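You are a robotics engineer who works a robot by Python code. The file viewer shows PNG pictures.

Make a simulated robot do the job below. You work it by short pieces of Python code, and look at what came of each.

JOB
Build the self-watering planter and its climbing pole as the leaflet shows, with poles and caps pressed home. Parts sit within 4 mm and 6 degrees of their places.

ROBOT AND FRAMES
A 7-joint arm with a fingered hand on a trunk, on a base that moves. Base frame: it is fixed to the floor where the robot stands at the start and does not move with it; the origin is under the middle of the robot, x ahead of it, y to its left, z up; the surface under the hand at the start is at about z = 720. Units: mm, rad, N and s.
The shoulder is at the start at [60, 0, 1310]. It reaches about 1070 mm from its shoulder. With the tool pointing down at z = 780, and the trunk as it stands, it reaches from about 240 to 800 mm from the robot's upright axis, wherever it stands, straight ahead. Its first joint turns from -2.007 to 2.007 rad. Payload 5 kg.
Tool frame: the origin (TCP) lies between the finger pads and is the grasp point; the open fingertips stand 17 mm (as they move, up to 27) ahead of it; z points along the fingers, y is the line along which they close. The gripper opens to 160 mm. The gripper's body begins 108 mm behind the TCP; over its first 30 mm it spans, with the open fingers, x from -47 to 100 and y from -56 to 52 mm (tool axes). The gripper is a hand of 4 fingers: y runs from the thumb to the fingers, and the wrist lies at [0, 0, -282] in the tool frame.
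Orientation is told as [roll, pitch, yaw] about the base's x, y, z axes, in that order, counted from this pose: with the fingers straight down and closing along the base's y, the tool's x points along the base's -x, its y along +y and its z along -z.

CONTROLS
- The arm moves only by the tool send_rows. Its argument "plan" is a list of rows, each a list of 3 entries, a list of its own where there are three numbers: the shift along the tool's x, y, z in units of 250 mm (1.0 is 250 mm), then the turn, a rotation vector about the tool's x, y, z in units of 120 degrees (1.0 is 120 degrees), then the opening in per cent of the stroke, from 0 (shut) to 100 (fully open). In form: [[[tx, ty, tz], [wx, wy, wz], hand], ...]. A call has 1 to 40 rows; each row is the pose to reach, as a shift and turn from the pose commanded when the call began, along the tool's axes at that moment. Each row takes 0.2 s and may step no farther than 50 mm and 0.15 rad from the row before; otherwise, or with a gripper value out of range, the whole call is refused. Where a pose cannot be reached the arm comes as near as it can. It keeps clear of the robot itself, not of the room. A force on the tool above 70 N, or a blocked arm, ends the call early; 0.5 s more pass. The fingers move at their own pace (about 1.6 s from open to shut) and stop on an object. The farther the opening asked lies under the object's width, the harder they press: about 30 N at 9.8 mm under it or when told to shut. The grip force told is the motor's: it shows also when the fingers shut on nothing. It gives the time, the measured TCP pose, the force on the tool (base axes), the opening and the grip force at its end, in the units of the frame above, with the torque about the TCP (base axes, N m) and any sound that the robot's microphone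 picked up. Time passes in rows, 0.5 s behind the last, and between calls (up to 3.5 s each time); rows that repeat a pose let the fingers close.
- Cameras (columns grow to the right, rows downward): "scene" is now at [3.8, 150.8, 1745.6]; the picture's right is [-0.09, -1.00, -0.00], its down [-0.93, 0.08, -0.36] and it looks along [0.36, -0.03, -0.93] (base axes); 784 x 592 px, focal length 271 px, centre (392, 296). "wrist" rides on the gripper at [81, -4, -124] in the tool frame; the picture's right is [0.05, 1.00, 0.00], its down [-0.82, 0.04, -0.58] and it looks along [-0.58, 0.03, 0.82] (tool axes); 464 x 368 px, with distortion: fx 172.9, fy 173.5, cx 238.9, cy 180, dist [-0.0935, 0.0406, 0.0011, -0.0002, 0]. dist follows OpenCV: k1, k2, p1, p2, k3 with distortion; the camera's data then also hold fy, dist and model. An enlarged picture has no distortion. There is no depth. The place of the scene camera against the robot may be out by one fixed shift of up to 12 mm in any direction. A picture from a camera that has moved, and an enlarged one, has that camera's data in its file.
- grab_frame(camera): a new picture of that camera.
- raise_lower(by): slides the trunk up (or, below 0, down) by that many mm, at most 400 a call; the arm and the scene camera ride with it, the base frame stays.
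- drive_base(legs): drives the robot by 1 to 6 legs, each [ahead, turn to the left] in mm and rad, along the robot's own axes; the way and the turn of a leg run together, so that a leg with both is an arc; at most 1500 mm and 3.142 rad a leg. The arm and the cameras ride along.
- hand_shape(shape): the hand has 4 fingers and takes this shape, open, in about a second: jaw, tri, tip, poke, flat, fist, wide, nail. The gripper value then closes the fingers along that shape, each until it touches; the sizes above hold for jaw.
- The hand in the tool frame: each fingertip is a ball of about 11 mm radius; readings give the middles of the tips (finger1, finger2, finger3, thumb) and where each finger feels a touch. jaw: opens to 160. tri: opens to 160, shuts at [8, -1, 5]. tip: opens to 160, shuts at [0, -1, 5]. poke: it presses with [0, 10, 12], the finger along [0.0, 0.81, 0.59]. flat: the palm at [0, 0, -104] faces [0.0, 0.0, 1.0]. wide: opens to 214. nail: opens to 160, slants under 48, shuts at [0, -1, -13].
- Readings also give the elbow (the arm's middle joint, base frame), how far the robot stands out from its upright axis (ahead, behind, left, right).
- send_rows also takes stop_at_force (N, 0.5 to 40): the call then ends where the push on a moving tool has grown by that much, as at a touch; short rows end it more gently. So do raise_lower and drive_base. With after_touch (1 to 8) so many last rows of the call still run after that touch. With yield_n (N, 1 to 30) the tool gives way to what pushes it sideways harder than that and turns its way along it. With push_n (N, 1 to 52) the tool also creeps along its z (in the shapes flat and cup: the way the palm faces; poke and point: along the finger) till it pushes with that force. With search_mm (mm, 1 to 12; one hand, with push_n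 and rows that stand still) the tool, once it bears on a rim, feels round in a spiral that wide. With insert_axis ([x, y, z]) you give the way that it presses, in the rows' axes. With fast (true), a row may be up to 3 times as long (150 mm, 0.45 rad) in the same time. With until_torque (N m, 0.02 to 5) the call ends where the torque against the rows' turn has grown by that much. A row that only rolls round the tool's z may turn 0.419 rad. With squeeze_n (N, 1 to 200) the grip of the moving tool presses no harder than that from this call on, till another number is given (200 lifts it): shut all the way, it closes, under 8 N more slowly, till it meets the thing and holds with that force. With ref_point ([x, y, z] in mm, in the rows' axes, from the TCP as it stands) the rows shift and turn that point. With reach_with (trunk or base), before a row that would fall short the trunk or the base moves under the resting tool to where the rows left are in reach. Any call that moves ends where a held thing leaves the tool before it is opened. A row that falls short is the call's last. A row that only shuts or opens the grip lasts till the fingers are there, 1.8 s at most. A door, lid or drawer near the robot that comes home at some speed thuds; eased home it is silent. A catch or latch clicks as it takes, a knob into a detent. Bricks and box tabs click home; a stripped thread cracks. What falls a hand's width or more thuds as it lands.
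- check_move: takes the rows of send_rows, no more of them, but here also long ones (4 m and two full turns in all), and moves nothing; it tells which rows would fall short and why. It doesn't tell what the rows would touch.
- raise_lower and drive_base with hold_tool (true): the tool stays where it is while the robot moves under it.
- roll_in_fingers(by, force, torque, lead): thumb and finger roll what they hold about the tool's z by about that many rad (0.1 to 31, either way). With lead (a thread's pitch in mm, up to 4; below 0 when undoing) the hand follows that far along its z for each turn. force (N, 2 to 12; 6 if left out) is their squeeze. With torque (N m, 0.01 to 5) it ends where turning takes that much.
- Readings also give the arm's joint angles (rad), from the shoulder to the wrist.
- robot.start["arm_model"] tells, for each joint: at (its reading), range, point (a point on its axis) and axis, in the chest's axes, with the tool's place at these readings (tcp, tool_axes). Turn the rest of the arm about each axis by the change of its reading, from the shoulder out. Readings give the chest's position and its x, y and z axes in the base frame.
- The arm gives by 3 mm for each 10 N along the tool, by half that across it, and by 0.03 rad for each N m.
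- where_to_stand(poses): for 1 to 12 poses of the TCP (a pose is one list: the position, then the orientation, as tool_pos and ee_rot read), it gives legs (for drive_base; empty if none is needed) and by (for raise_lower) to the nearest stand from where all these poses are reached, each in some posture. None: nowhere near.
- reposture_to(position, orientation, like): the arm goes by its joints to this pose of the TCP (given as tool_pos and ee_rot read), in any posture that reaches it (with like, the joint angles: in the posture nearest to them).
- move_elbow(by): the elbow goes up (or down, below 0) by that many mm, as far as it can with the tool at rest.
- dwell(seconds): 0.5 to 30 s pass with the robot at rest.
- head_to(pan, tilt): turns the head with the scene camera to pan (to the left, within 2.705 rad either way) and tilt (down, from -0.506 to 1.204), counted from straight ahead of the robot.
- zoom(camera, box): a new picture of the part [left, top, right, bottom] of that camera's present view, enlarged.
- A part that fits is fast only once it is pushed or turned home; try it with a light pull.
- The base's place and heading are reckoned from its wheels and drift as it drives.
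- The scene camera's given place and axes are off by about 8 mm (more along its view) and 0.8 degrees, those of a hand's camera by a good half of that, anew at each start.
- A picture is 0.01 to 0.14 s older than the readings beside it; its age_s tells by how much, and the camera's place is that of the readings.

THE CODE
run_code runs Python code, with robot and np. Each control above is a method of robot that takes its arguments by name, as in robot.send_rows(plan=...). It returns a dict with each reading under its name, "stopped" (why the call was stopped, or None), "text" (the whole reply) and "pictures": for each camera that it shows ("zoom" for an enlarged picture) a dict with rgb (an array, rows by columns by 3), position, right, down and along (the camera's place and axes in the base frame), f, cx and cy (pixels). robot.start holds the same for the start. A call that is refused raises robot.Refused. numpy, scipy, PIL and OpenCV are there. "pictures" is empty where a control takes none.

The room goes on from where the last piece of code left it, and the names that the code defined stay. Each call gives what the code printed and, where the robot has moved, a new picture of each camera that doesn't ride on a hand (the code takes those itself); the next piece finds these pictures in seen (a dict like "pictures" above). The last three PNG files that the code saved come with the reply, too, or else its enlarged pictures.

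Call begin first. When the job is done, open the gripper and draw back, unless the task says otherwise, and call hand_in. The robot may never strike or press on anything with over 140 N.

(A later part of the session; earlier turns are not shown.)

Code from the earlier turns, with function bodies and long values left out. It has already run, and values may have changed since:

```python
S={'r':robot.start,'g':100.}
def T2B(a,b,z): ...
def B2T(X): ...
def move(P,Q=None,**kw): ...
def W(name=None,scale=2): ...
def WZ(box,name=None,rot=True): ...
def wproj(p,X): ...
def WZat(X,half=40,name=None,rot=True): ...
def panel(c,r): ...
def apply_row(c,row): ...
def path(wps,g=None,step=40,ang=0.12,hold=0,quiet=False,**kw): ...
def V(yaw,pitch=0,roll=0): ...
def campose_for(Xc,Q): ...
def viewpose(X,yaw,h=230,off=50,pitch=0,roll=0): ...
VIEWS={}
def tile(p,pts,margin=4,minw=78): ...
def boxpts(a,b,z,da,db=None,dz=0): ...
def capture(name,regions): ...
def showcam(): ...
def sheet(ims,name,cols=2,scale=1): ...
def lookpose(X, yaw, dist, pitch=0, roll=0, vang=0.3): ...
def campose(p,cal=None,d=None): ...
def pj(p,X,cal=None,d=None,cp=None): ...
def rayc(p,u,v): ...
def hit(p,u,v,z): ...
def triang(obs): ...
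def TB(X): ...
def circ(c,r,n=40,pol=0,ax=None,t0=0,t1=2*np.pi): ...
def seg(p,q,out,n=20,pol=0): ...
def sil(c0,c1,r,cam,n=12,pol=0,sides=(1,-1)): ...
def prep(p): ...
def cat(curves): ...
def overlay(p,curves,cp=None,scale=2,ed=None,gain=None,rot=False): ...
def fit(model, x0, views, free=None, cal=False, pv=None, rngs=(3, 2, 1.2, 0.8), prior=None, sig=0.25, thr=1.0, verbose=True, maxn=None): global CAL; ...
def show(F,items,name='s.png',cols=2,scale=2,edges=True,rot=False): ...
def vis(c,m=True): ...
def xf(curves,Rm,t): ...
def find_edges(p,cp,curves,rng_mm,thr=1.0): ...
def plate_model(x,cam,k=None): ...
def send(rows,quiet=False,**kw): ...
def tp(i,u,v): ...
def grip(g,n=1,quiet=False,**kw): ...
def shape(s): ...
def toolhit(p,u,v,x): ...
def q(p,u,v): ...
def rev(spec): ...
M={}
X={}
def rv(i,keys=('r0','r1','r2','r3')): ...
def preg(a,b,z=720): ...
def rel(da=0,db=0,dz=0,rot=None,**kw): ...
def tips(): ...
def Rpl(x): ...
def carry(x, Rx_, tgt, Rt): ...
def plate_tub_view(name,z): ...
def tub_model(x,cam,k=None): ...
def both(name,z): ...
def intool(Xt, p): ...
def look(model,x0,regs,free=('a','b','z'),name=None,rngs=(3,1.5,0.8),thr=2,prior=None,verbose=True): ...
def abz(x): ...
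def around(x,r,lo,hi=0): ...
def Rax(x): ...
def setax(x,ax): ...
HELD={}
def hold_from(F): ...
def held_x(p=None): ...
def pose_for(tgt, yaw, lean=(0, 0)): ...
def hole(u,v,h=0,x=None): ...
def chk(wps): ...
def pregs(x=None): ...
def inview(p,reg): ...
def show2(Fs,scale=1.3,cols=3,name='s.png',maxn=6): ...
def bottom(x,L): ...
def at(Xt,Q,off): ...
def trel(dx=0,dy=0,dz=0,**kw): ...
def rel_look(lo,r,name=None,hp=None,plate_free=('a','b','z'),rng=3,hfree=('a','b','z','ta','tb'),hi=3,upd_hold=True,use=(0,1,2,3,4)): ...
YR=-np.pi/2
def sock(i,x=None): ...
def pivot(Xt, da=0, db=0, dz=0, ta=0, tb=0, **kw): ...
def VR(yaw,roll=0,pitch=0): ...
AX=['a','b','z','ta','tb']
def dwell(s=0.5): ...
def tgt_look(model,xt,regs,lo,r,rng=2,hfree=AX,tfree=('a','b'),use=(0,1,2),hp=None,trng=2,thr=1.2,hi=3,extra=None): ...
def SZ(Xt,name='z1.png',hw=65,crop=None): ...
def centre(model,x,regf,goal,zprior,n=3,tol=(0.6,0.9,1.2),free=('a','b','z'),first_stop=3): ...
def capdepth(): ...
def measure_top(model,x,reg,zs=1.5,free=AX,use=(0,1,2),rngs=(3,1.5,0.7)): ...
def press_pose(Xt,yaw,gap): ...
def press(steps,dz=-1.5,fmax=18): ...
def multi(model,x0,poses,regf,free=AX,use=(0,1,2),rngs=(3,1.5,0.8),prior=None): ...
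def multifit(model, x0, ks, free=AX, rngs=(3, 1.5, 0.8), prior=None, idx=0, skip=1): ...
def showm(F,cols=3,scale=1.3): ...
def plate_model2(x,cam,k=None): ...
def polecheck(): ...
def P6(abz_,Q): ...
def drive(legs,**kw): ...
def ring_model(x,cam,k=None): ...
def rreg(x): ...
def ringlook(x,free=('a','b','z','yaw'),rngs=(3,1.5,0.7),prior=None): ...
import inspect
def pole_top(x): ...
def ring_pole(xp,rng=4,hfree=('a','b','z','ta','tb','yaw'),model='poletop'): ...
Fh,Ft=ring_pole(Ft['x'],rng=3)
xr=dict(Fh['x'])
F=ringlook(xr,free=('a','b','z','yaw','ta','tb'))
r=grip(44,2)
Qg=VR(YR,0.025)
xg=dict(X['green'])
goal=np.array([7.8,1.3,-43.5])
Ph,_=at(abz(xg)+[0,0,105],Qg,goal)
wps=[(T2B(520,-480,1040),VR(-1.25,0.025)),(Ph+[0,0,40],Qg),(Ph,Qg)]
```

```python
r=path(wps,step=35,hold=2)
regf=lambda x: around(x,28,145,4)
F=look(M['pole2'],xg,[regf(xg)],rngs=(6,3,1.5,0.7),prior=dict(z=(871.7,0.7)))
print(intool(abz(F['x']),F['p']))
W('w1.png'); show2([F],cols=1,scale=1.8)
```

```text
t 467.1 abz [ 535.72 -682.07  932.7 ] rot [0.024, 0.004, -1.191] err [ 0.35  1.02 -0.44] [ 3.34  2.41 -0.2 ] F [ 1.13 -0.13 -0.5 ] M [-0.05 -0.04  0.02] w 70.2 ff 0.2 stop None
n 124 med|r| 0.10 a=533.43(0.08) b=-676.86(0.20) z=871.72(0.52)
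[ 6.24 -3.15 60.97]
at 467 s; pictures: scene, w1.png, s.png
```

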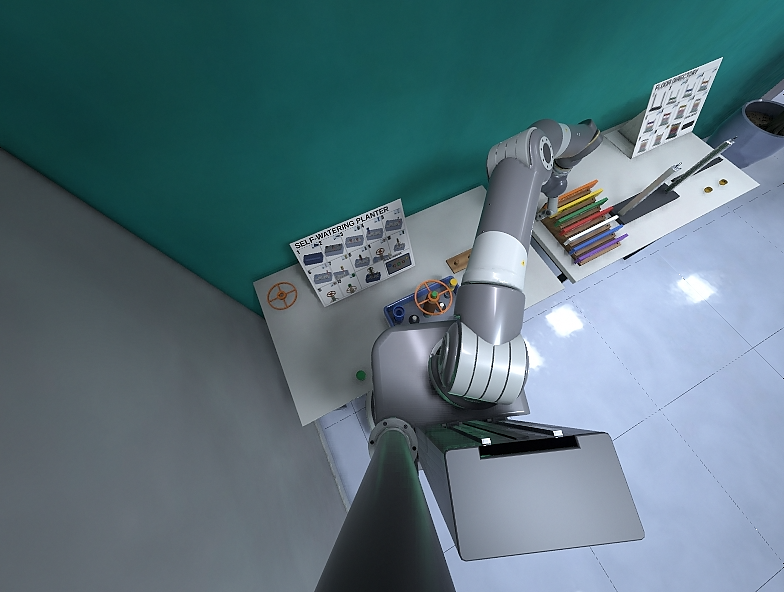

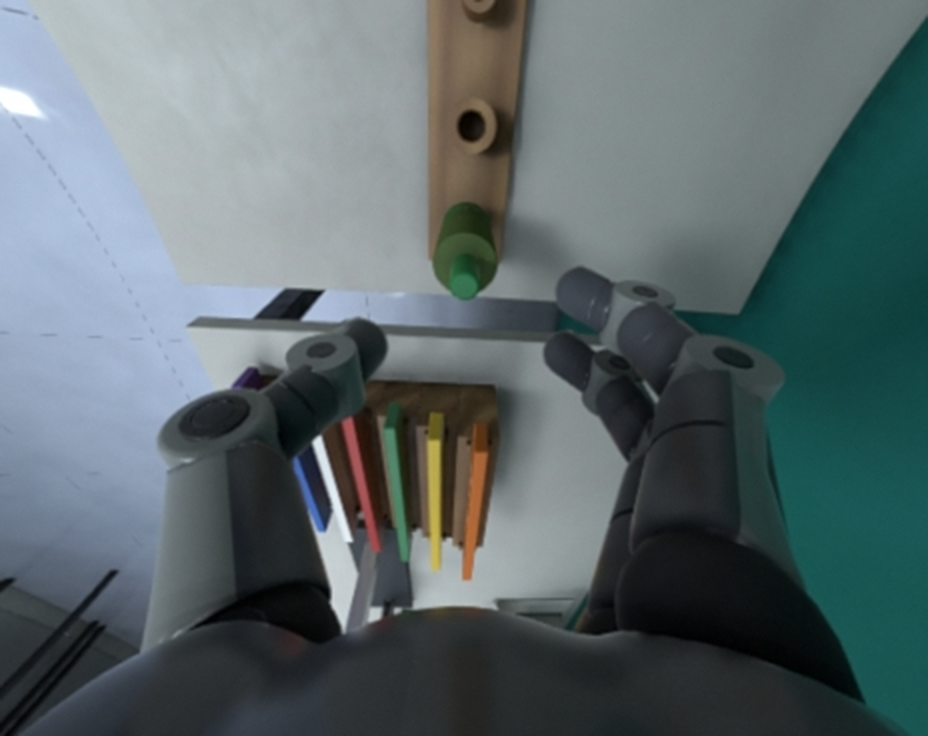

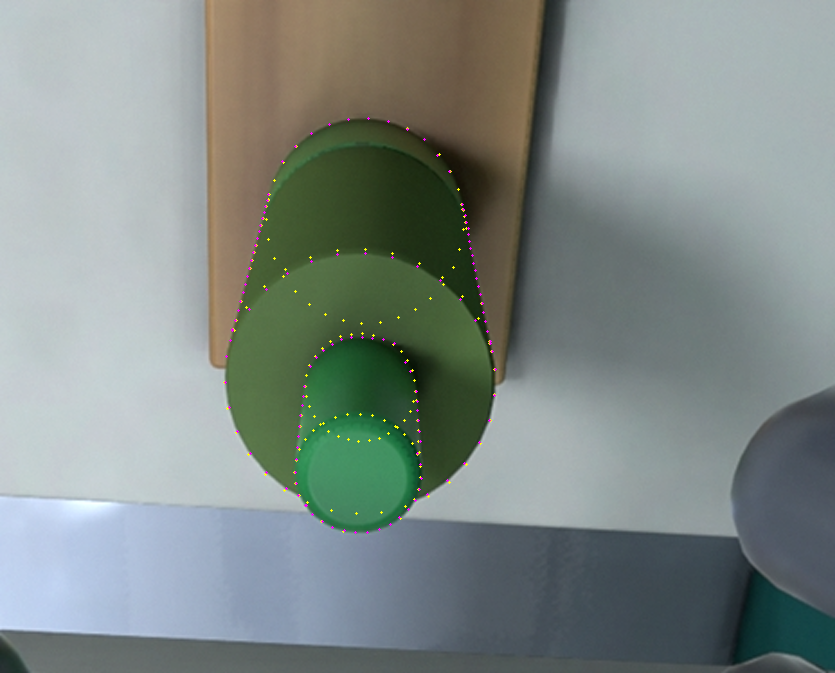

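```python
xg=dict(F['x'])
P,_=at(abz(xg)+[0,0,45],Qg,goal)
r=move(P,Qg,step=10,hold=1,stop_at_force=3)
F,d=centre(M['pole2'],xg,regf,goal,871.7)
print(d); show2([F],cols=1,scale=1.6); W('w1.png');
```

```text
t 469.8 abz [ 532.83 -686.08  871.8 ] rot [0.021, 0.003, -1.189] err [-0.39 -1.42 -1.41] [1.3  4.83 1.8 ] F [-0.72 -0.46  0.4 ] M [-0.   -0.01  0.01] w 70.2 ff 0.2 stop None
n 121 med|r| 0.13 a=534.17(0.08) b=-678.17(0.22) z=871.34(0.45)
in tool [9.16 1.44 2.07]
t 472.3 abz [ 532.96 -683.87  828.6 ] rot [0.021, 0.004, -1.19] err [-1.35 -0.15  1.41] [1.8  3.59 0.2 ] F [-1.   -0.35 -0.6 ] M [ 0.04 -0.01 -0.02] w 70.2 ff 0.1 stop None
n 118 med|r| 0.12 a=533.24(0.09) b=-676.81(0.22) z=871.44(0.33)
in tool [  6.89   1.03 -42.69]
n 120 med|r| 0.19 a=533.03(0.09) b=-676.83(0.22) z=870.92(0.42)
in tool [  8.6    1.1  -43.98]
n 121 med|r| 0.18 a=532.90(0.09) b=-676.81(0.22) z=870.97(0.42)
in tool [  8.59   1.06 -44.04]
[ 0.79 -0.24 -0.54]
at 474 s; pictures: scene, s.png, w1.png
```

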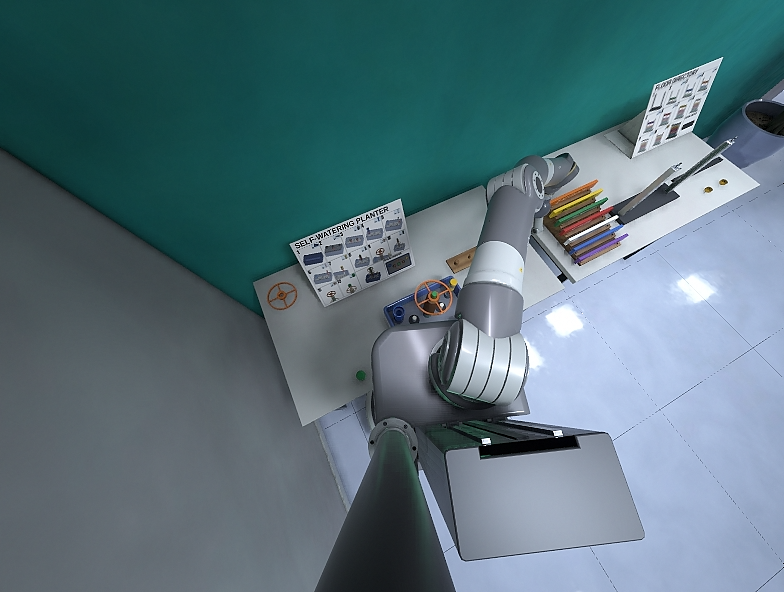

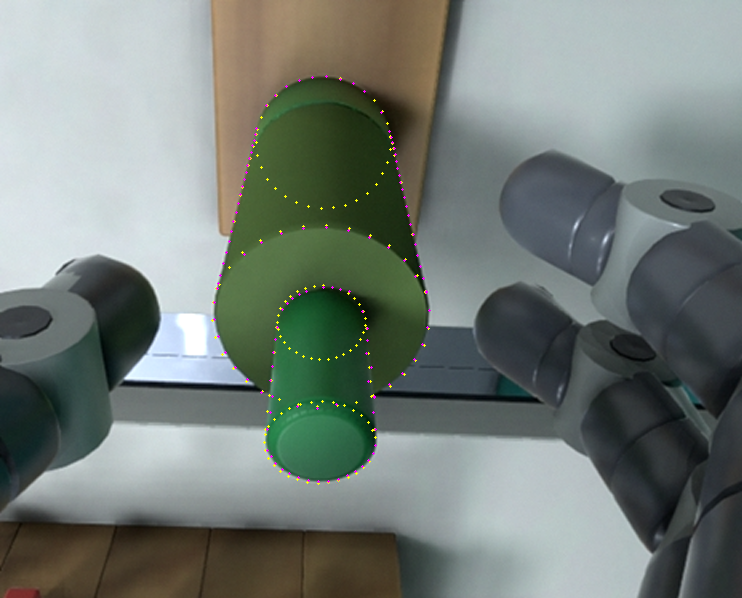

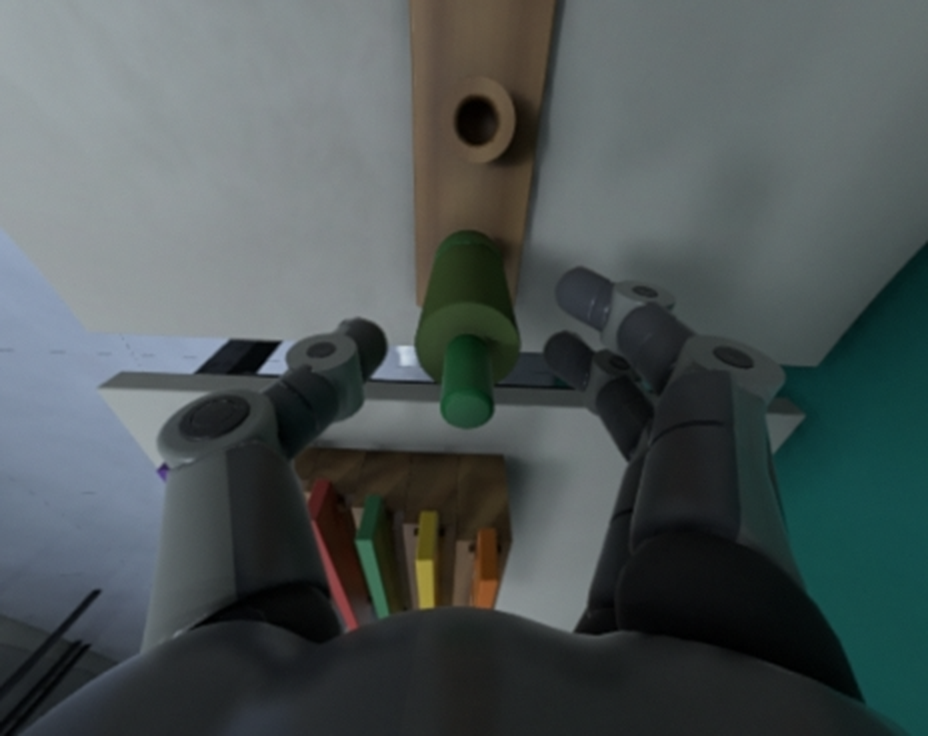

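```python
r=grip(0,8,squeeze_n=6); print(r['fingertips'],r.get('mean force'))
r=grip(0,8,squeeze_n=20); print(r['fingertips'],r.get('mean force')); print([l for l in r['text'].split('\n') if 'touch' in l])
F=look(M['pole2'],F['x'],[regf(xg)],free=AX,rngs=(3,1.5,0.7),prior=dict(z=(871.3,0.7)))
hold_from(F); show2([F],cols=1,scale=1.6)
```

```text
t 477.2 abz [ 533.46 -684.5   827.2 ] rot [0.021, 0.002, -1.19] err [-0.07 -0.55 -0.22] [-1.    0.98  0.1 ] F [-0.48 -0.67  0.  ] M [-0.02 -0.    0.02] w 34.6 ff 4.2 stop None
[[29.8, 19.8, 6.4], [1.2, 28.0, 6.3], [-29.7, 110.8, -3.4], [0.2, -33.3, 4.0]] [0.08, -0.12, 0.01]
t 479.0 abz [ 533.55 -684.54  827.2 ] rot [0.021, 0.002, -1.19] err [ 0.03 -0.48 -0.18] [-0.8   0.78  0.08] F [ 0.41 -0.59 -0.3 ] M [-0.    0.02 -0.03] w 32.2 ff 13.3 stop None
[[30.1, 19.2, 5.2], [1.2, 28.0, 6.3], [-29.8, 95.0, 5.2], [0.4, -30.8, 3.8]] [0.05, -0.09, -0.07]
['touch: [[24.1, 14.2, 6.0], [1.1, 20.6, 6.2], -, [2.3, -22.1, 4.0]]']
n 115 med|r| 0.22 a=532.09(0.17) b=-677.61(0.47) z=870.46(0.48) ta=0.34(0.13) tb=-0.38(0.21)
  held: ref in tool [  7.93   0.17 -43.83] axis in tool (deg) [ 0.23 -1.57]
at 479 s; pictures: scene, s.png
```

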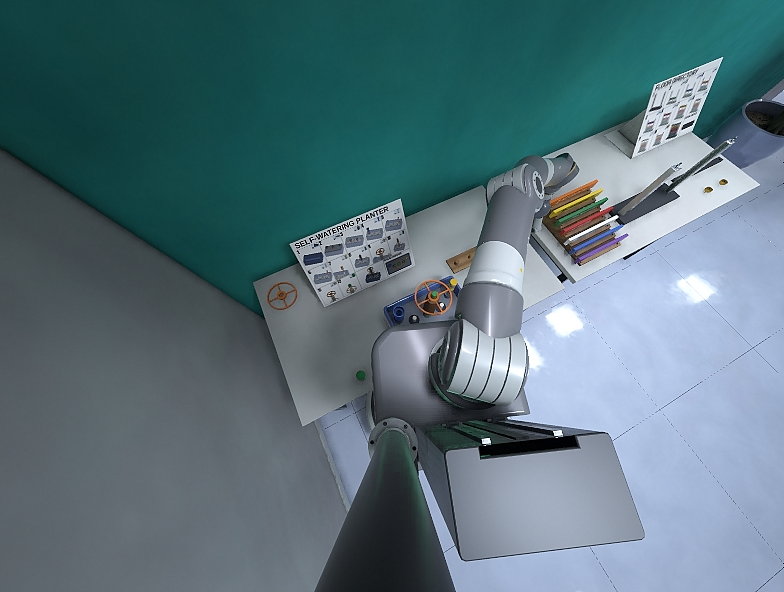

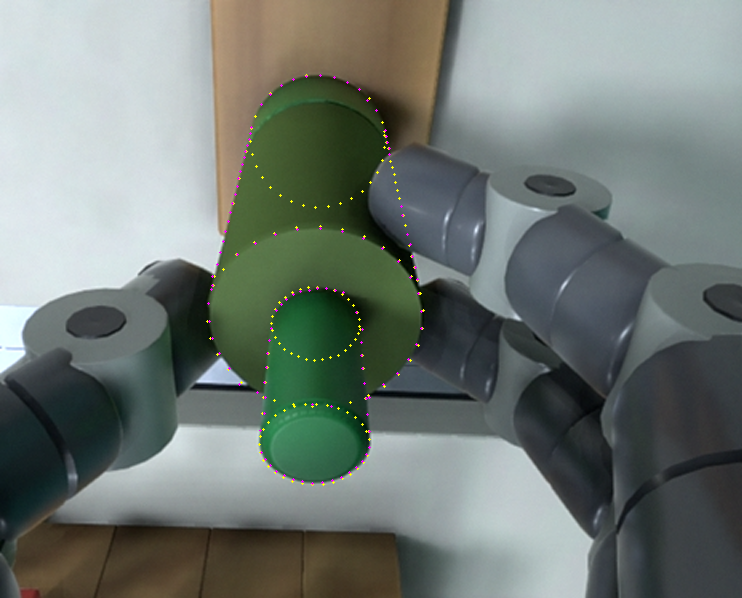

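```python
r=rel(dz=45,step=2.0,hold=2,stop_at_force=6); print(r.get('mean force'))
p=W(); xh=held_x(p)
F=look(M['pole2'],xh,[regf(xh)],free=AX,rngs=(4,2,1,0.7),prior=dict(z=(xh['z'],1.0)))
hold_from(F); show2([F],cols=1,scale=1.6); W('w1.png');
```

```text
t 484.2 abz [ 532.85 -684.69  872.5 ] rot [0.021, 0.004, -1.19] err [-0.68 -0.53  0.16] [1.22 1.37 0.06] F [ 0.02  0.32 -1.3 ] M [-0.02 -0.    0.01] w 32.2 ff 14.2 stop None
[0.07, 0.2, -0.64]
n 114 med|r| 0.12 a=532.56(0.16) b=-676.82(0.45) z=914.78(0.48) ta=0.53(0.12) tb=-0.49(0.19)
  held: ref in tool [  7.34   0.26 -42.95] axis in tool (deg) [ 0.34 -1.71]
at 484 s; pictures: scene, s.png, w1.png
```

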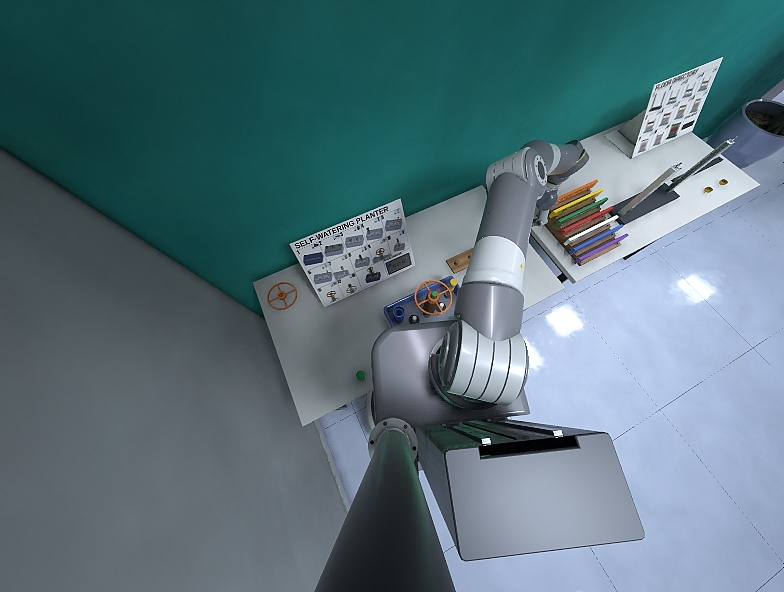

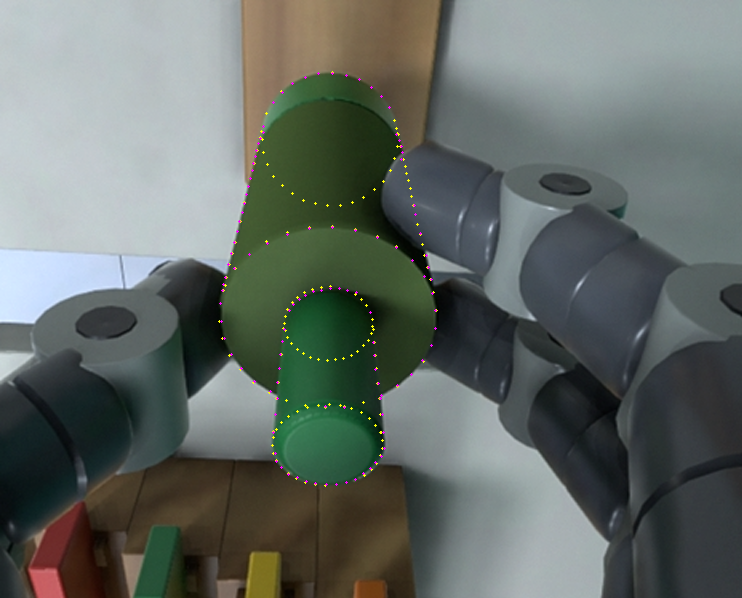

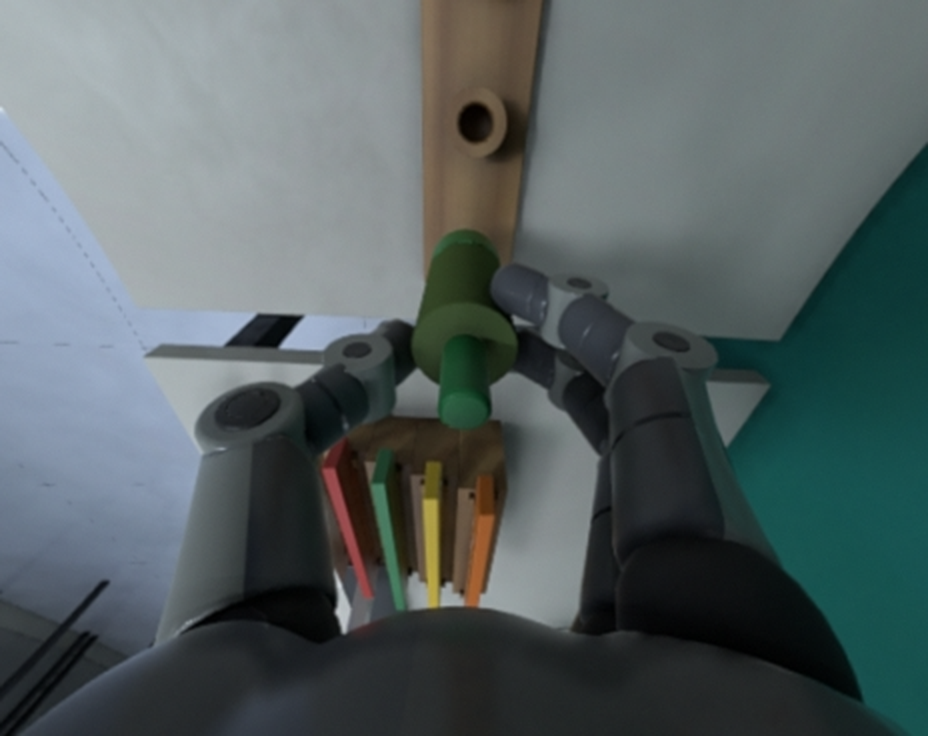

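```python
r=rel(dz=40,step=10,stop_at_force=6)
Pm,Qm=pose_for([505,-260,1150],-0.9)
P1,Q1=pose_for([530,-640,1060],YR)
P2,Q2=pose_for([515,-450,1150],-1.2)
wps=[(P1,Q1),(P2,Q2),(Pm,Qm)]
c=chk(wps)
if 'every row is in reach' in c['text']:
    r=path(wps,step=25,ang=0.07,hold=1)
    print(r['joint angles'],r['elbow'])
```

```text
t 486.3 abz [ 533.25 -683.66  915.  ] rot [0.021, 0.002, -1.19] err [-0.13  0.6   2.63] [-0.88  0.35  0.05] F [ 0.15 -0.17  0.  ] M [-0.02 -0.01  0.01] w 32.2 ff 18.8 stop None
every row is in reach
fingertips at the last pose, as now bent (base frame): [[555.0, -25.0, 1100.0], [585.0, -32.0, 1100.0], [644.0, 10.0, 1103.0], [556.0, -83.0, 1101.0]]
t 491.4 abz [ 509.66 -264.19 1105.1 ] rot [0.029, -0.008, -0.519] err [-0.85  1.12 -2.  ] [-1.87 -1.39  1.08] F [-0.06 -0.41 -0.7 ] M [ 0.02 -0.01  0.01] w 31.7 ff 13.5 stop None
[-0.867, 0.524, -1.171, 2.255, -2.155, -0.93, 1.525] [334.6, 132.5, 1636.5]
at 491 s; pictures: scene
```

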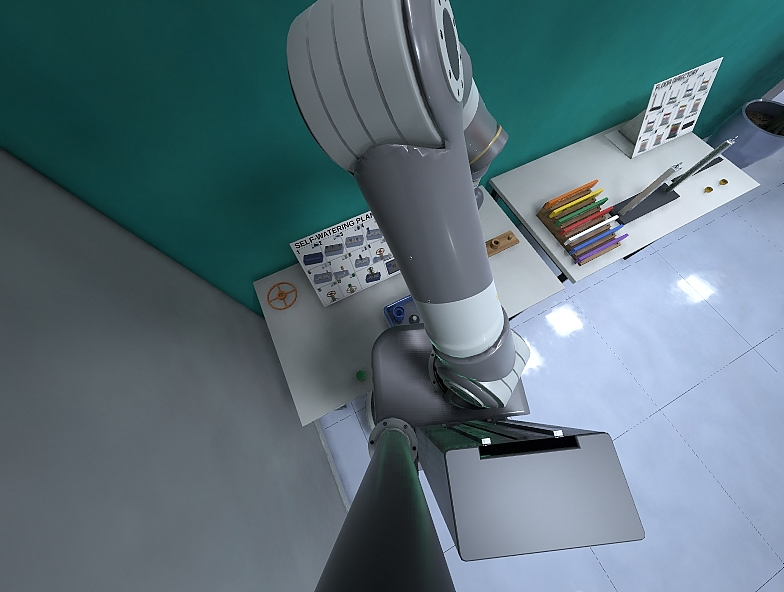

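```python
p=W(); xh=held_x(p)
F=look(M['pole2'],xh,[regf(xh)],free=AX,rngs=(4,2,1,0.7),prior=dict(z=(xh['z'],1.0)))
hold_from(F); print('foot',bottom(F['x'],F['x']['L']))
if bottom(F['x'],F['x']['L'])[2]>995:
    drive([[-110,0]])
W('w1.png');
```

```text
n 114 med|r| 0.13 a=503.57(0.34) b=-258.72(0.43) z=1147.65(0.50) ta=-0.79(0.16) tb=0.03(0.18)
  held: ref in tool [  7.82  -0.51 -43.23] axis in tool (deg) [-0.09 -1.06]
foot [ 505.51 -258.8  1006.84]
drive [-2.5, 2.7, -0.002] abz [ 406.17 -224.04 1104.9 ] None []
at 493 s; pictures: scene, w1.png
```

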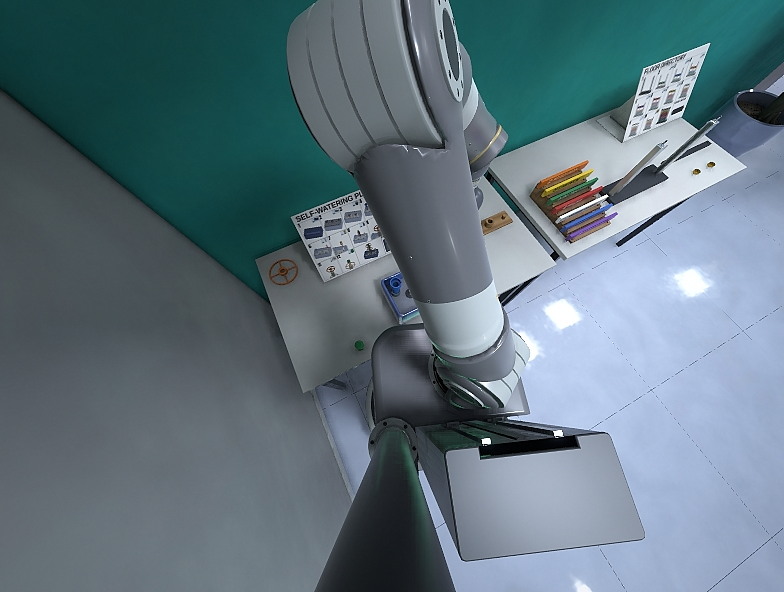

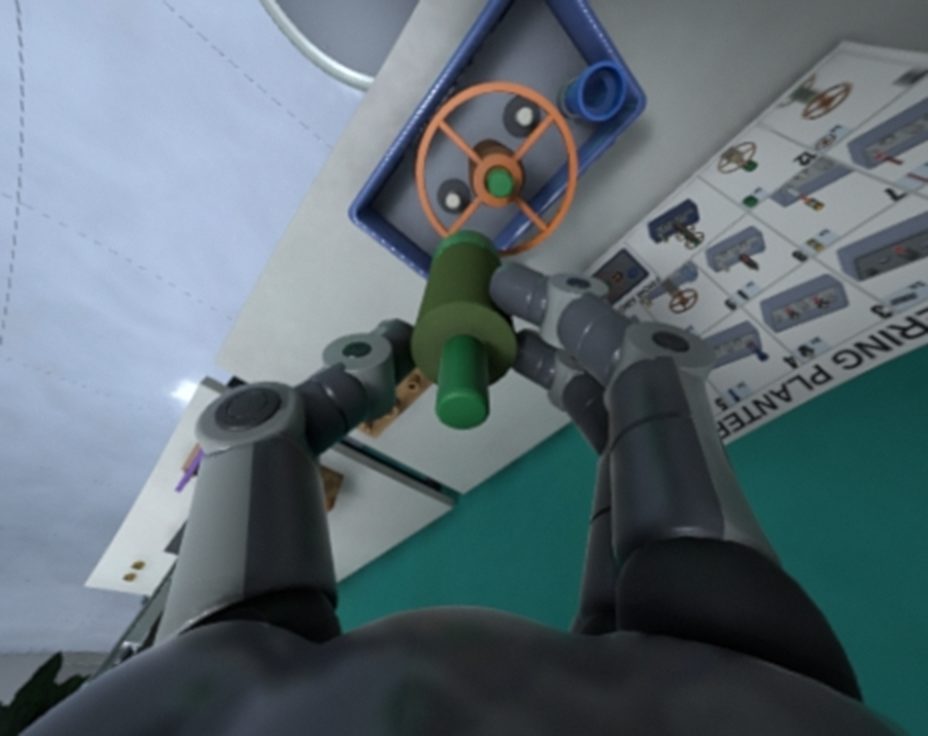

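```python
M['pintop']=rev(lambda x:[('r',-1.6,x['r'],'far'),('c',-20,-4,x['r'],8),('r',-23,x['r']+0.3,'near')])
def pole_ring(xr,rng=3,pin=False,hr=2.5):
    name='v%d'%len(VIEWS); p=W(); xh=held_x(p)
    v=capture(name,[around(xh,28,145,4),around(xr,63,14,2)]+([around(xr,22,14,26)] if pin else [])); T_=v['tiles']
    Fh=fit(HELD['model'],xh,{name:T_[:1]},free=list(AX),rngs=(hr,1.2,0.7),thr=1.5,prior=dict(z=(xh['z'],0.7))); Fh['p']=T_[0]; Fh['name']=name
    Fr=fit(ring_model,xr,{name:T_[1:]},free=['a','b','z','yaw'],rngs=(rng,2,1,0.6),thr=2.5); Fr['name']=name; Fr['p']=T_[1]
    out=[Fh,Fr]
    if pin:
        xp=dict(a=Fr['x']['a'],b=Fr['x']['b'],z=Fr['x']['z']+23.2,r=8.8)
        Fp=fit(M['pintop'],xp,{name:T_[2:]},free=['a','b'],rngs=(2,1,0.6),thr=2); Fp['name']=name; out.append(Fp)
        print('pin - ring',abz(Fp['x'])-abz(Fr['x']))
    ft=bottom(Fh['x'],Fh['x']['L']); print('foot - ring',ft-abz(Fr['x']),'tilt',Fh['x']['ta'],Fh['x']['tb'])
    hold_from(Fh)
    return out
xr=dict(X['ring2_set']); xr['ta']=xr['tb']=0; xr['b']=-170
Fs=pole_ring(xr,rng=6,pin=True); show2(Fs,cols=2,scale=1.5)
```

```text
n 108 med|r| 0.14 a=400.68(0.32) b=-218.67(0.39) z=1147.96(0.44) ta=-0.66(0.18) tb=0.12(0.18)
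n 430 med|r| 0.19 a=392.51(0.07) b=-172.07(0.06) z=948.77(0.27) yaw=-0.42(0.15)
n 45 med|r| 0.21 a=392.58(0.18) b=-171.22(0.15)
pin - ring [ 0.07  0.85 23.2 ]
foot - ring [  9.78 -46.89  58.37] tilt -0.6562562098164169 0.11975698081549159
  held: ref in tool [  7.77  -0.33 -43.2 ] axis in tool (deg) [ 0.03 -1.18]
at 493 s; pictures: s.png
```

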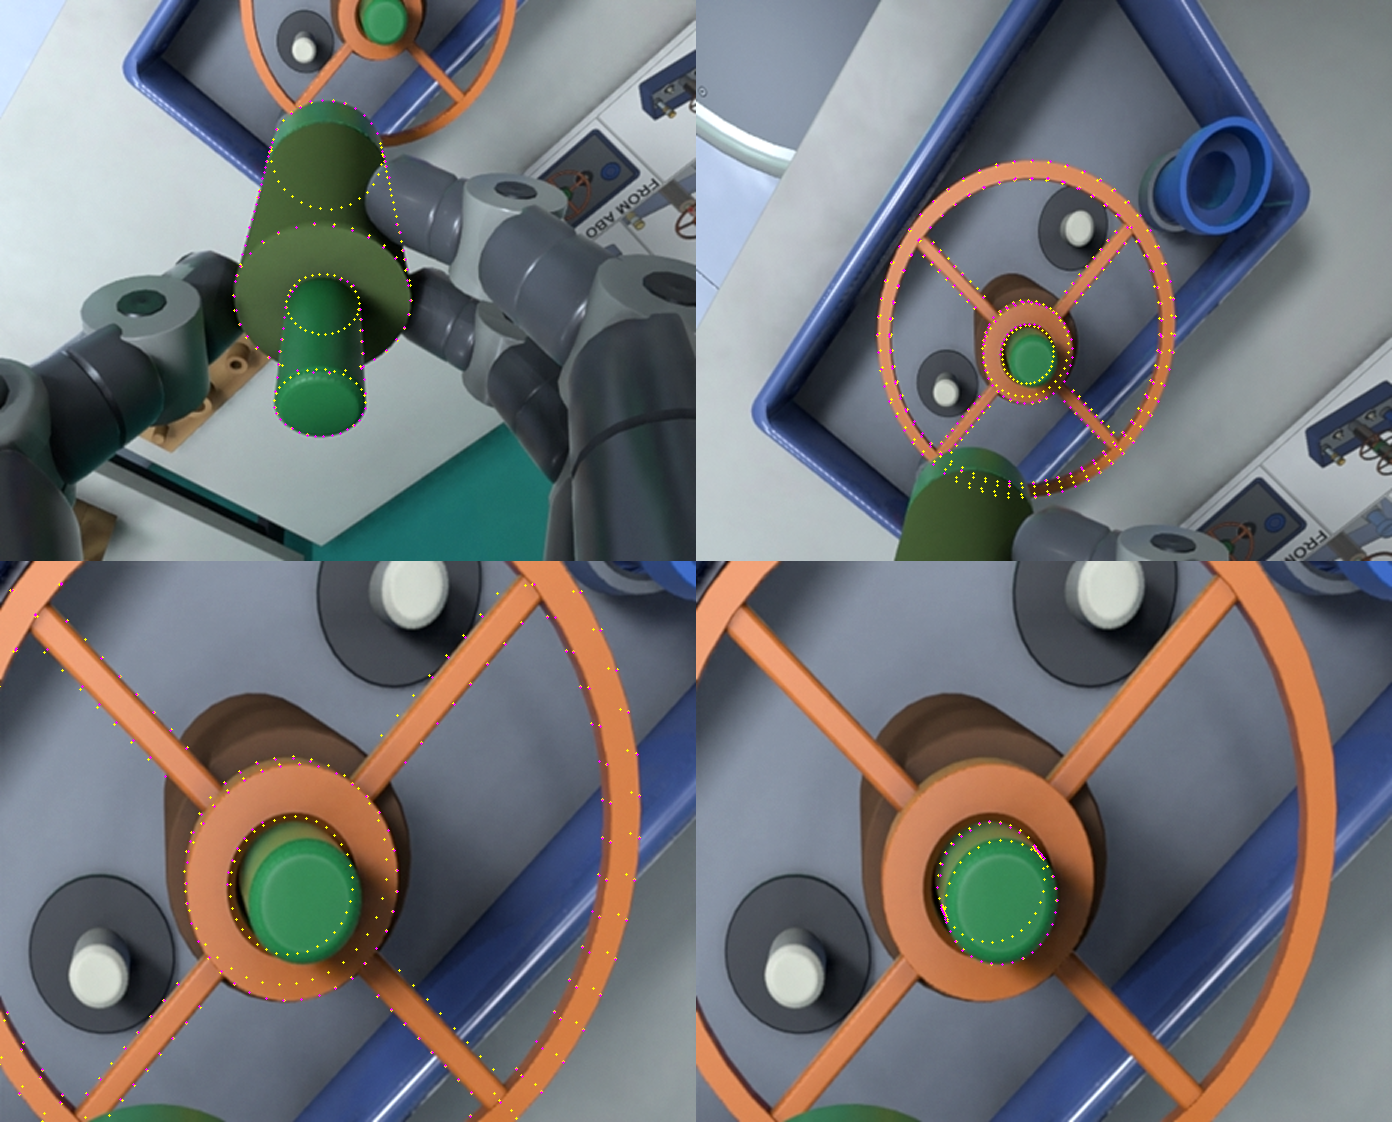

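```python
xr=dict(Fs[1]['x']); Lg=HELD['x']['L']; PINOFF=np.array([0.05,0.55,0])
tg=abz(xr)+PINOFF; tg[2]=970.5+Lg+10
P,Q=pose_for(tg,-0.9)
r=path([(P+[0,0,22],Q)],step=15,hold=1)
r=move(P,Q,step=5,hold=2,stop_at_force=2.5)
Fs=pole_ring(xr,rng=3); show2(Fs,cols=2,scale=1.5)
```

```text
t 494.6 abz [ 399.76 -177.01 1101.4 ] rot [0.025, -0.001, -0.522] err [ 1.4  -0.13  1.26] [ 3.65 -2.59 -1.99] F [ 1.17  0.5  -0.4 ] M [-0.04 -0.01  0.01] w 31.6 ff 20.0 stop None
t 496.2 abz [ 398.02 -177.06 1076.6 ] rot [0.025, 0.001, -0.521] err [-0.34 -0.19 -1.54] [ 4.65 -0.85 -1.  ] F [-0.04  0.45 -0.6 ] M [0.01 0.01 0.  ] w 31.5 ff 13.9 stop None
n 117 med|r| 0.16 a=390.95(0.30) b=-171.63(0.38) z=1121.10(0.45) ta=-0.61(0.15) tb=0.43(0.17)
n 142 med|r| 0.14 a=391.50(0.10) b=-172.86(0.13) z=948.94(0.41) yaw=-0.87(0.24)
foot - ring [ 0.95  0.16 31.34] tilt -0.6097032148366855 0.432919862028859
  held: ref in tool [  8.05  -0.32 -43.1 ] axis in tool (deg) [-0.59 -1.11]
at 496 s; pictures: scene, s.png
```

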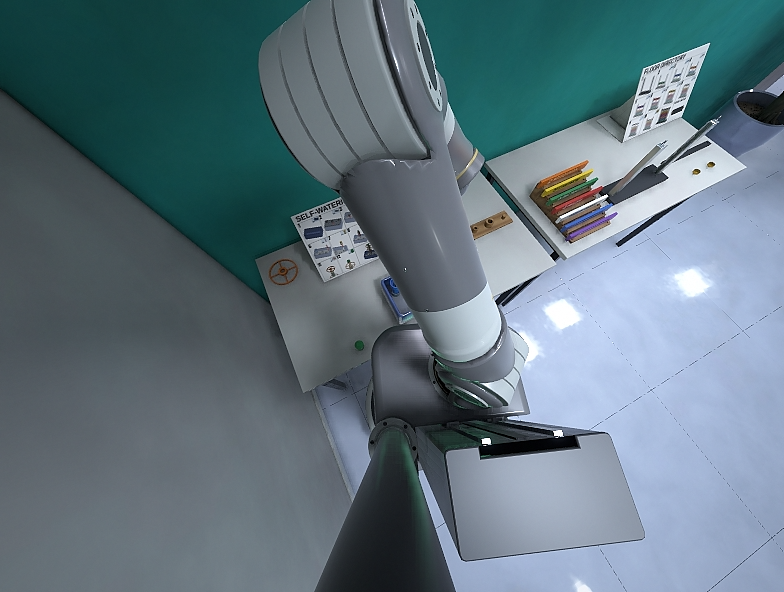

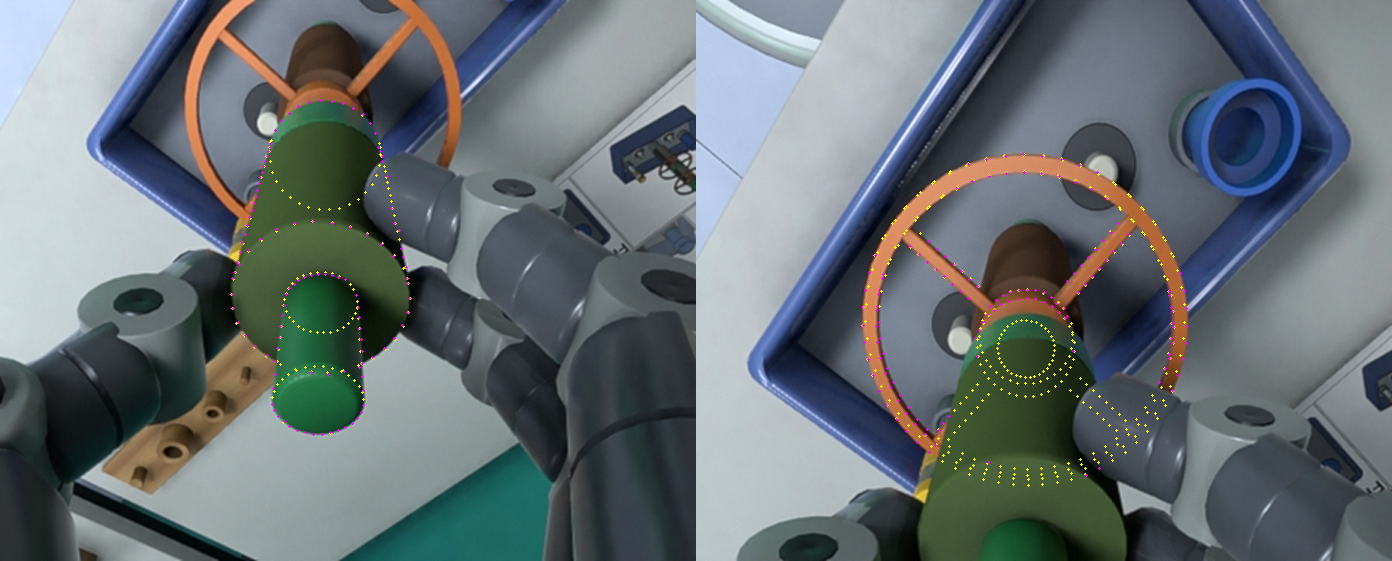

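```python
Fh=Fs[0]; ft=bottom(Fh['x'],Lg)
r=pivot(ft,-0.9,0.4,-4,ta=0.5,tb=-0.3,step=2,hold=2,stop_at_force=2.5)
Fs=pole_ring(Fs[1]['x'],rng=2.5)
d=bottom(Fs[0]['x'],Lg)-abz(Fs[1]['x'])-PINOFF; print(d)
if np.hypot(d[0],d[1])<1.3:
    r=rel(-d[0]*0.7,-d[1]*0.7,-13,step=1.0,hold=2,stop_at_force=2.5)
    Fs=pole_ring(Fs[1]['x'],rng=2.5)
show2(Fs,cols=2,scale=1.5)
```

```text
t 497.4 abz [ 397.35 -177.12 1073.4 ] rot [0.02, 0.009, -0.523] err [-0.85 -0.07 -0.15] [ 1.11 -1.19 -2.64] F [-0.09 -0.5  -0.6 ] M [ 0.02  0.01 -0.01] w 31.5 ff 14.5 stop None
n 114 med|r| 0.18 a=392.24(0.30) b=-171.90(0.38) z=1115.74(0.45) ta=-0.08(0.15) tb=0.28(0.18)
n 140 med|r| 0.13 a=391.83(0.10) b=-172.20(0.13) z=947.19(0.41) yaw=-0.89(0.24)
foot - ring [ 0.61 -0.39 27.72] tilt -0.08022469030247727 0.28159974519009706
  held: ref in tool [  7.98  -0.28 -43.04] axis in tool (deg) [-0.59 -1.16]
[ 0.56 -0.94 27.72]
t 501.0 abz [ 399.   -175.41 1060.5 ] rot [0.02, 0.009, -0.521] err [ 1.41  0.99 -0.01] [ 0.84 -0.89  0.02] F [-0.02 -0.32 -0.4 ] M [-0.03 -0.01 -0.03] w 31.5 ff 14.1 stop None
n 117 med|r| 0.15 a=390.77(0.31) b=-170.20(0.38) z=1103.83(0.44) ta=0.19(0.16) tb=0.13(0.18)
n 135 med|r| 0.13 a=390.31(0.10) b=-171.70(0.14) z=948.11(0.41) yaw=-0.76(0.24)
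foot - ring [-0.01  1.19 14.9 ] tilt 0.19056864307374052 0.1263314137951431
  held: ref in tool [  8.08  -0.11 -43.17] axis in tool (deg) [-0.41 -1.34]
at 501 s; pictures: scene, s.png
```

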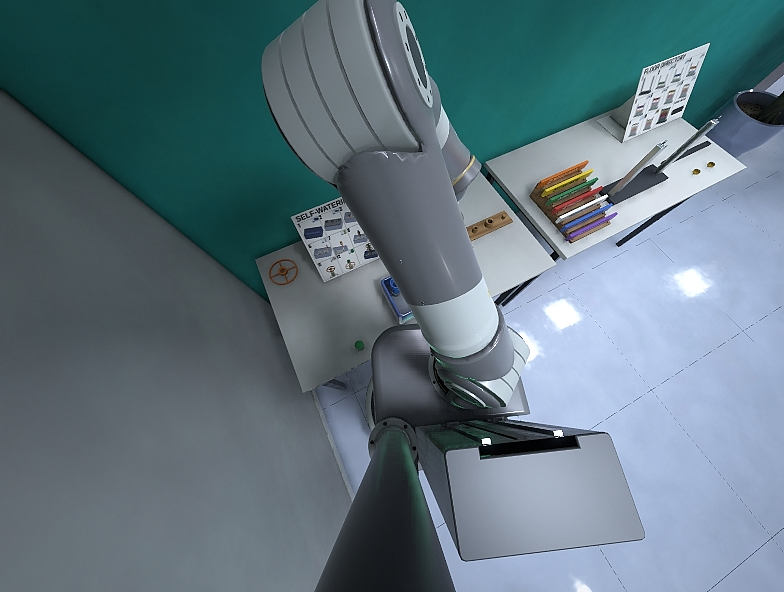

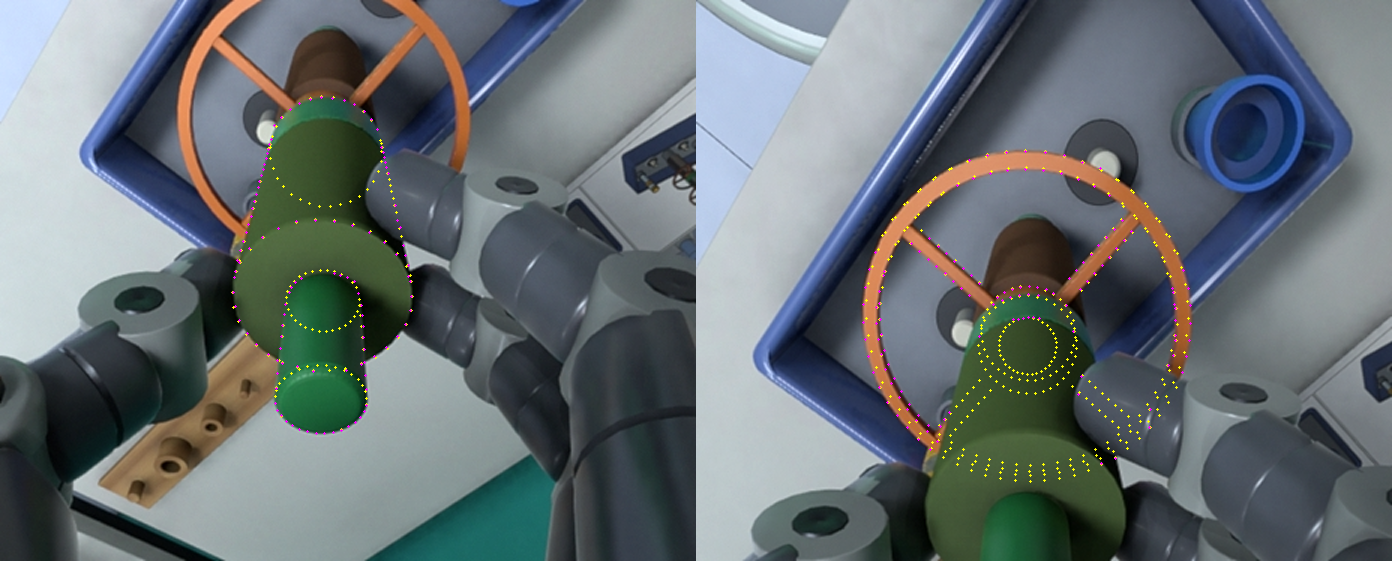

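```python
r=rel(0,-0.3,-16,step=1.0,hold=2,stop_at_force=3); print(r.get('heard'),r.get('mean force'))
Fs=pole_ring(Fs[1]['x'],rng=2.5)
show2(Fs,cols=2,scale=1.5)
```

```text
t 504.8 abz [ 398.7  -175.61 1047.  ] rot [0.021, 0.009, -0.523] err [0.83 0.89 2.49] [ 1.53 -1.21 -1.99] F [-0.74 -0.24  1.4 ] M [-0.   -0.01 -0.02] w 31.4 ff 16.0 stop stopped in row 16: the force on the tool changed by as much as was asked; the commanded pose now lies on the row's line, as far along as the tool got
   >> heard: snap
   >> stopped in row 16: the force on the tool changed by as much as was asked; the commanded pose now lies on the row's line, as far along as the tool got
snap None
n 115 med|r| 0.15 a=391.83(0.31) b=-171.03(0.38) z=1089.30(0.45) ta=0.23(0.15) tb=-0.16(0.17)
n 123 med|r| 0.14 a=391.74(0.11) b=-171.85(0.14) z=947.33(0.39) yaw=-0.90(0.23)
foot - ring [-0.47  1.21  1.14] tilt 0.22557193960923033 -0.16023494016220302
  held: ref in tool [  7.71  -0.2  -43.11] axis in tool (deg) [-0.15 -1.32]
at 505 s; pictures: scene, s.png
```

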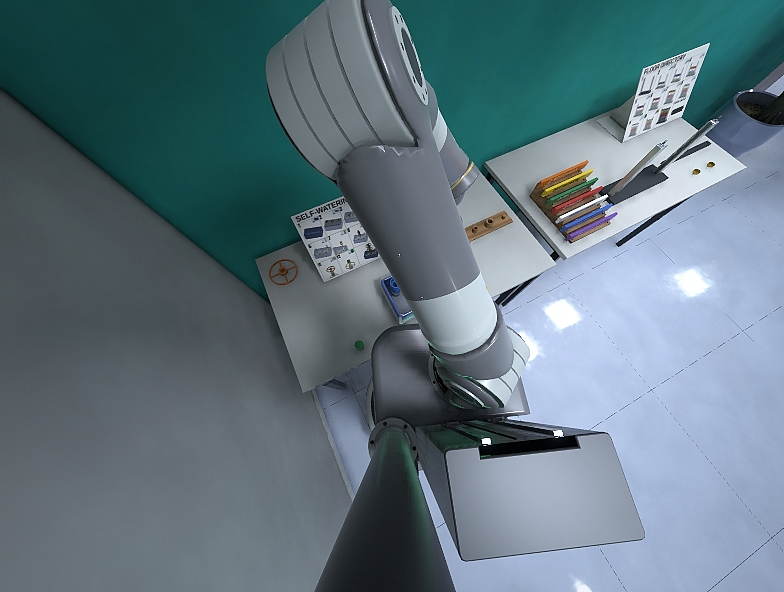

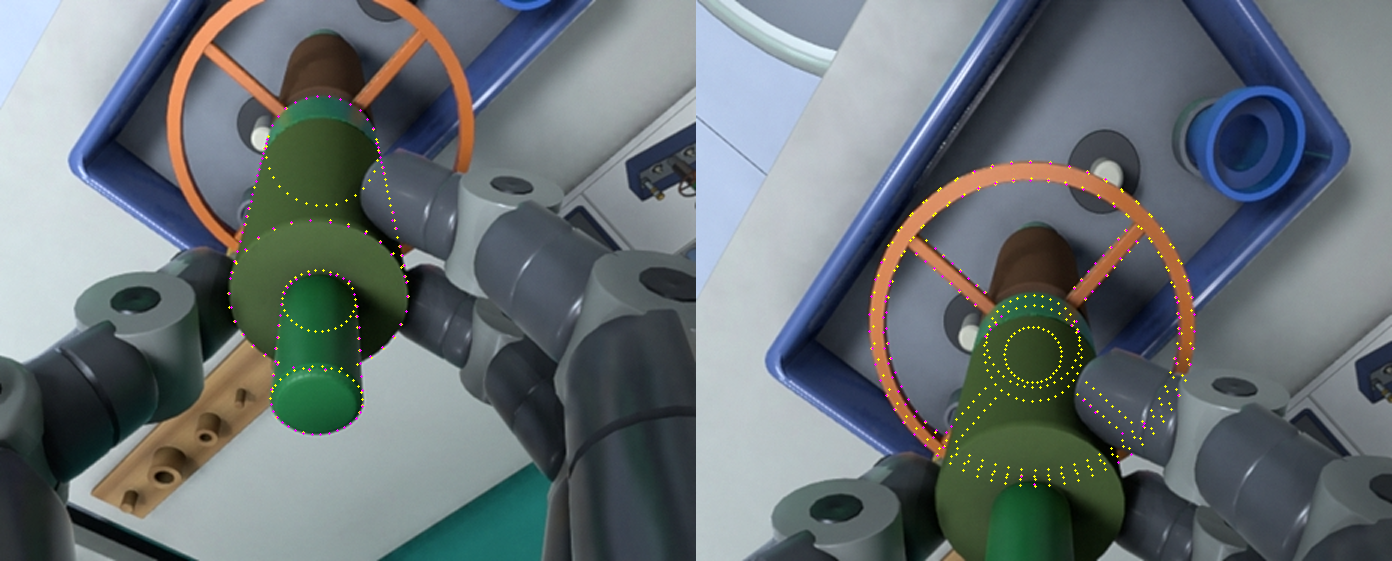

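```python
n=press(7,fmax=13)
Fs=pole_ring(Fs[1]['x'],rng=2.5,hr=4)
print(n)
```

```text
z 1046.5 F [-0.23  0.01  5.9 ] tips [-0.4, 27.0, 5.8] [0.0, -31.0, 3.7] 
   z 1046.3 F [-0.91  0.1   9.55] tips [-0.5, 26.6, 5.1] [0.0, -31.0, 3.7] 
   z 1046.1 F [-1.    0.19 12.08] tips [-0.5, 26.6, 5.1] [0.0, -31.0, 3.7] 
   z 1046.8 F [-0.67  0.55 15.  ] tips [-0.5, 26.6, 5.1] [0.0, -31.0, 3.7] 
n 117 med|r| 0.13 a=393.17(0.31) b=-171.74(0.36) z=1088.98(0.43) ta=0.49(0.16) tb=-0.31(0.17)
n 124 med|r| 0.13 a=392.39(0.11) b=-172.00(0.14) z=947.72(0.38) yaw=-0.75(0.21)
foot - ring [-0.41  1.04  0.44] tilt 0.48915157519089364 -0.3149055926638176
  held: ref in tool [  6.99   0.03 -43.57] axis in tool (deg) [ 0.08 -1.31]
4
at 509 s; pictures: scene, 1050_zoom.png, 1051_zoom.png
```

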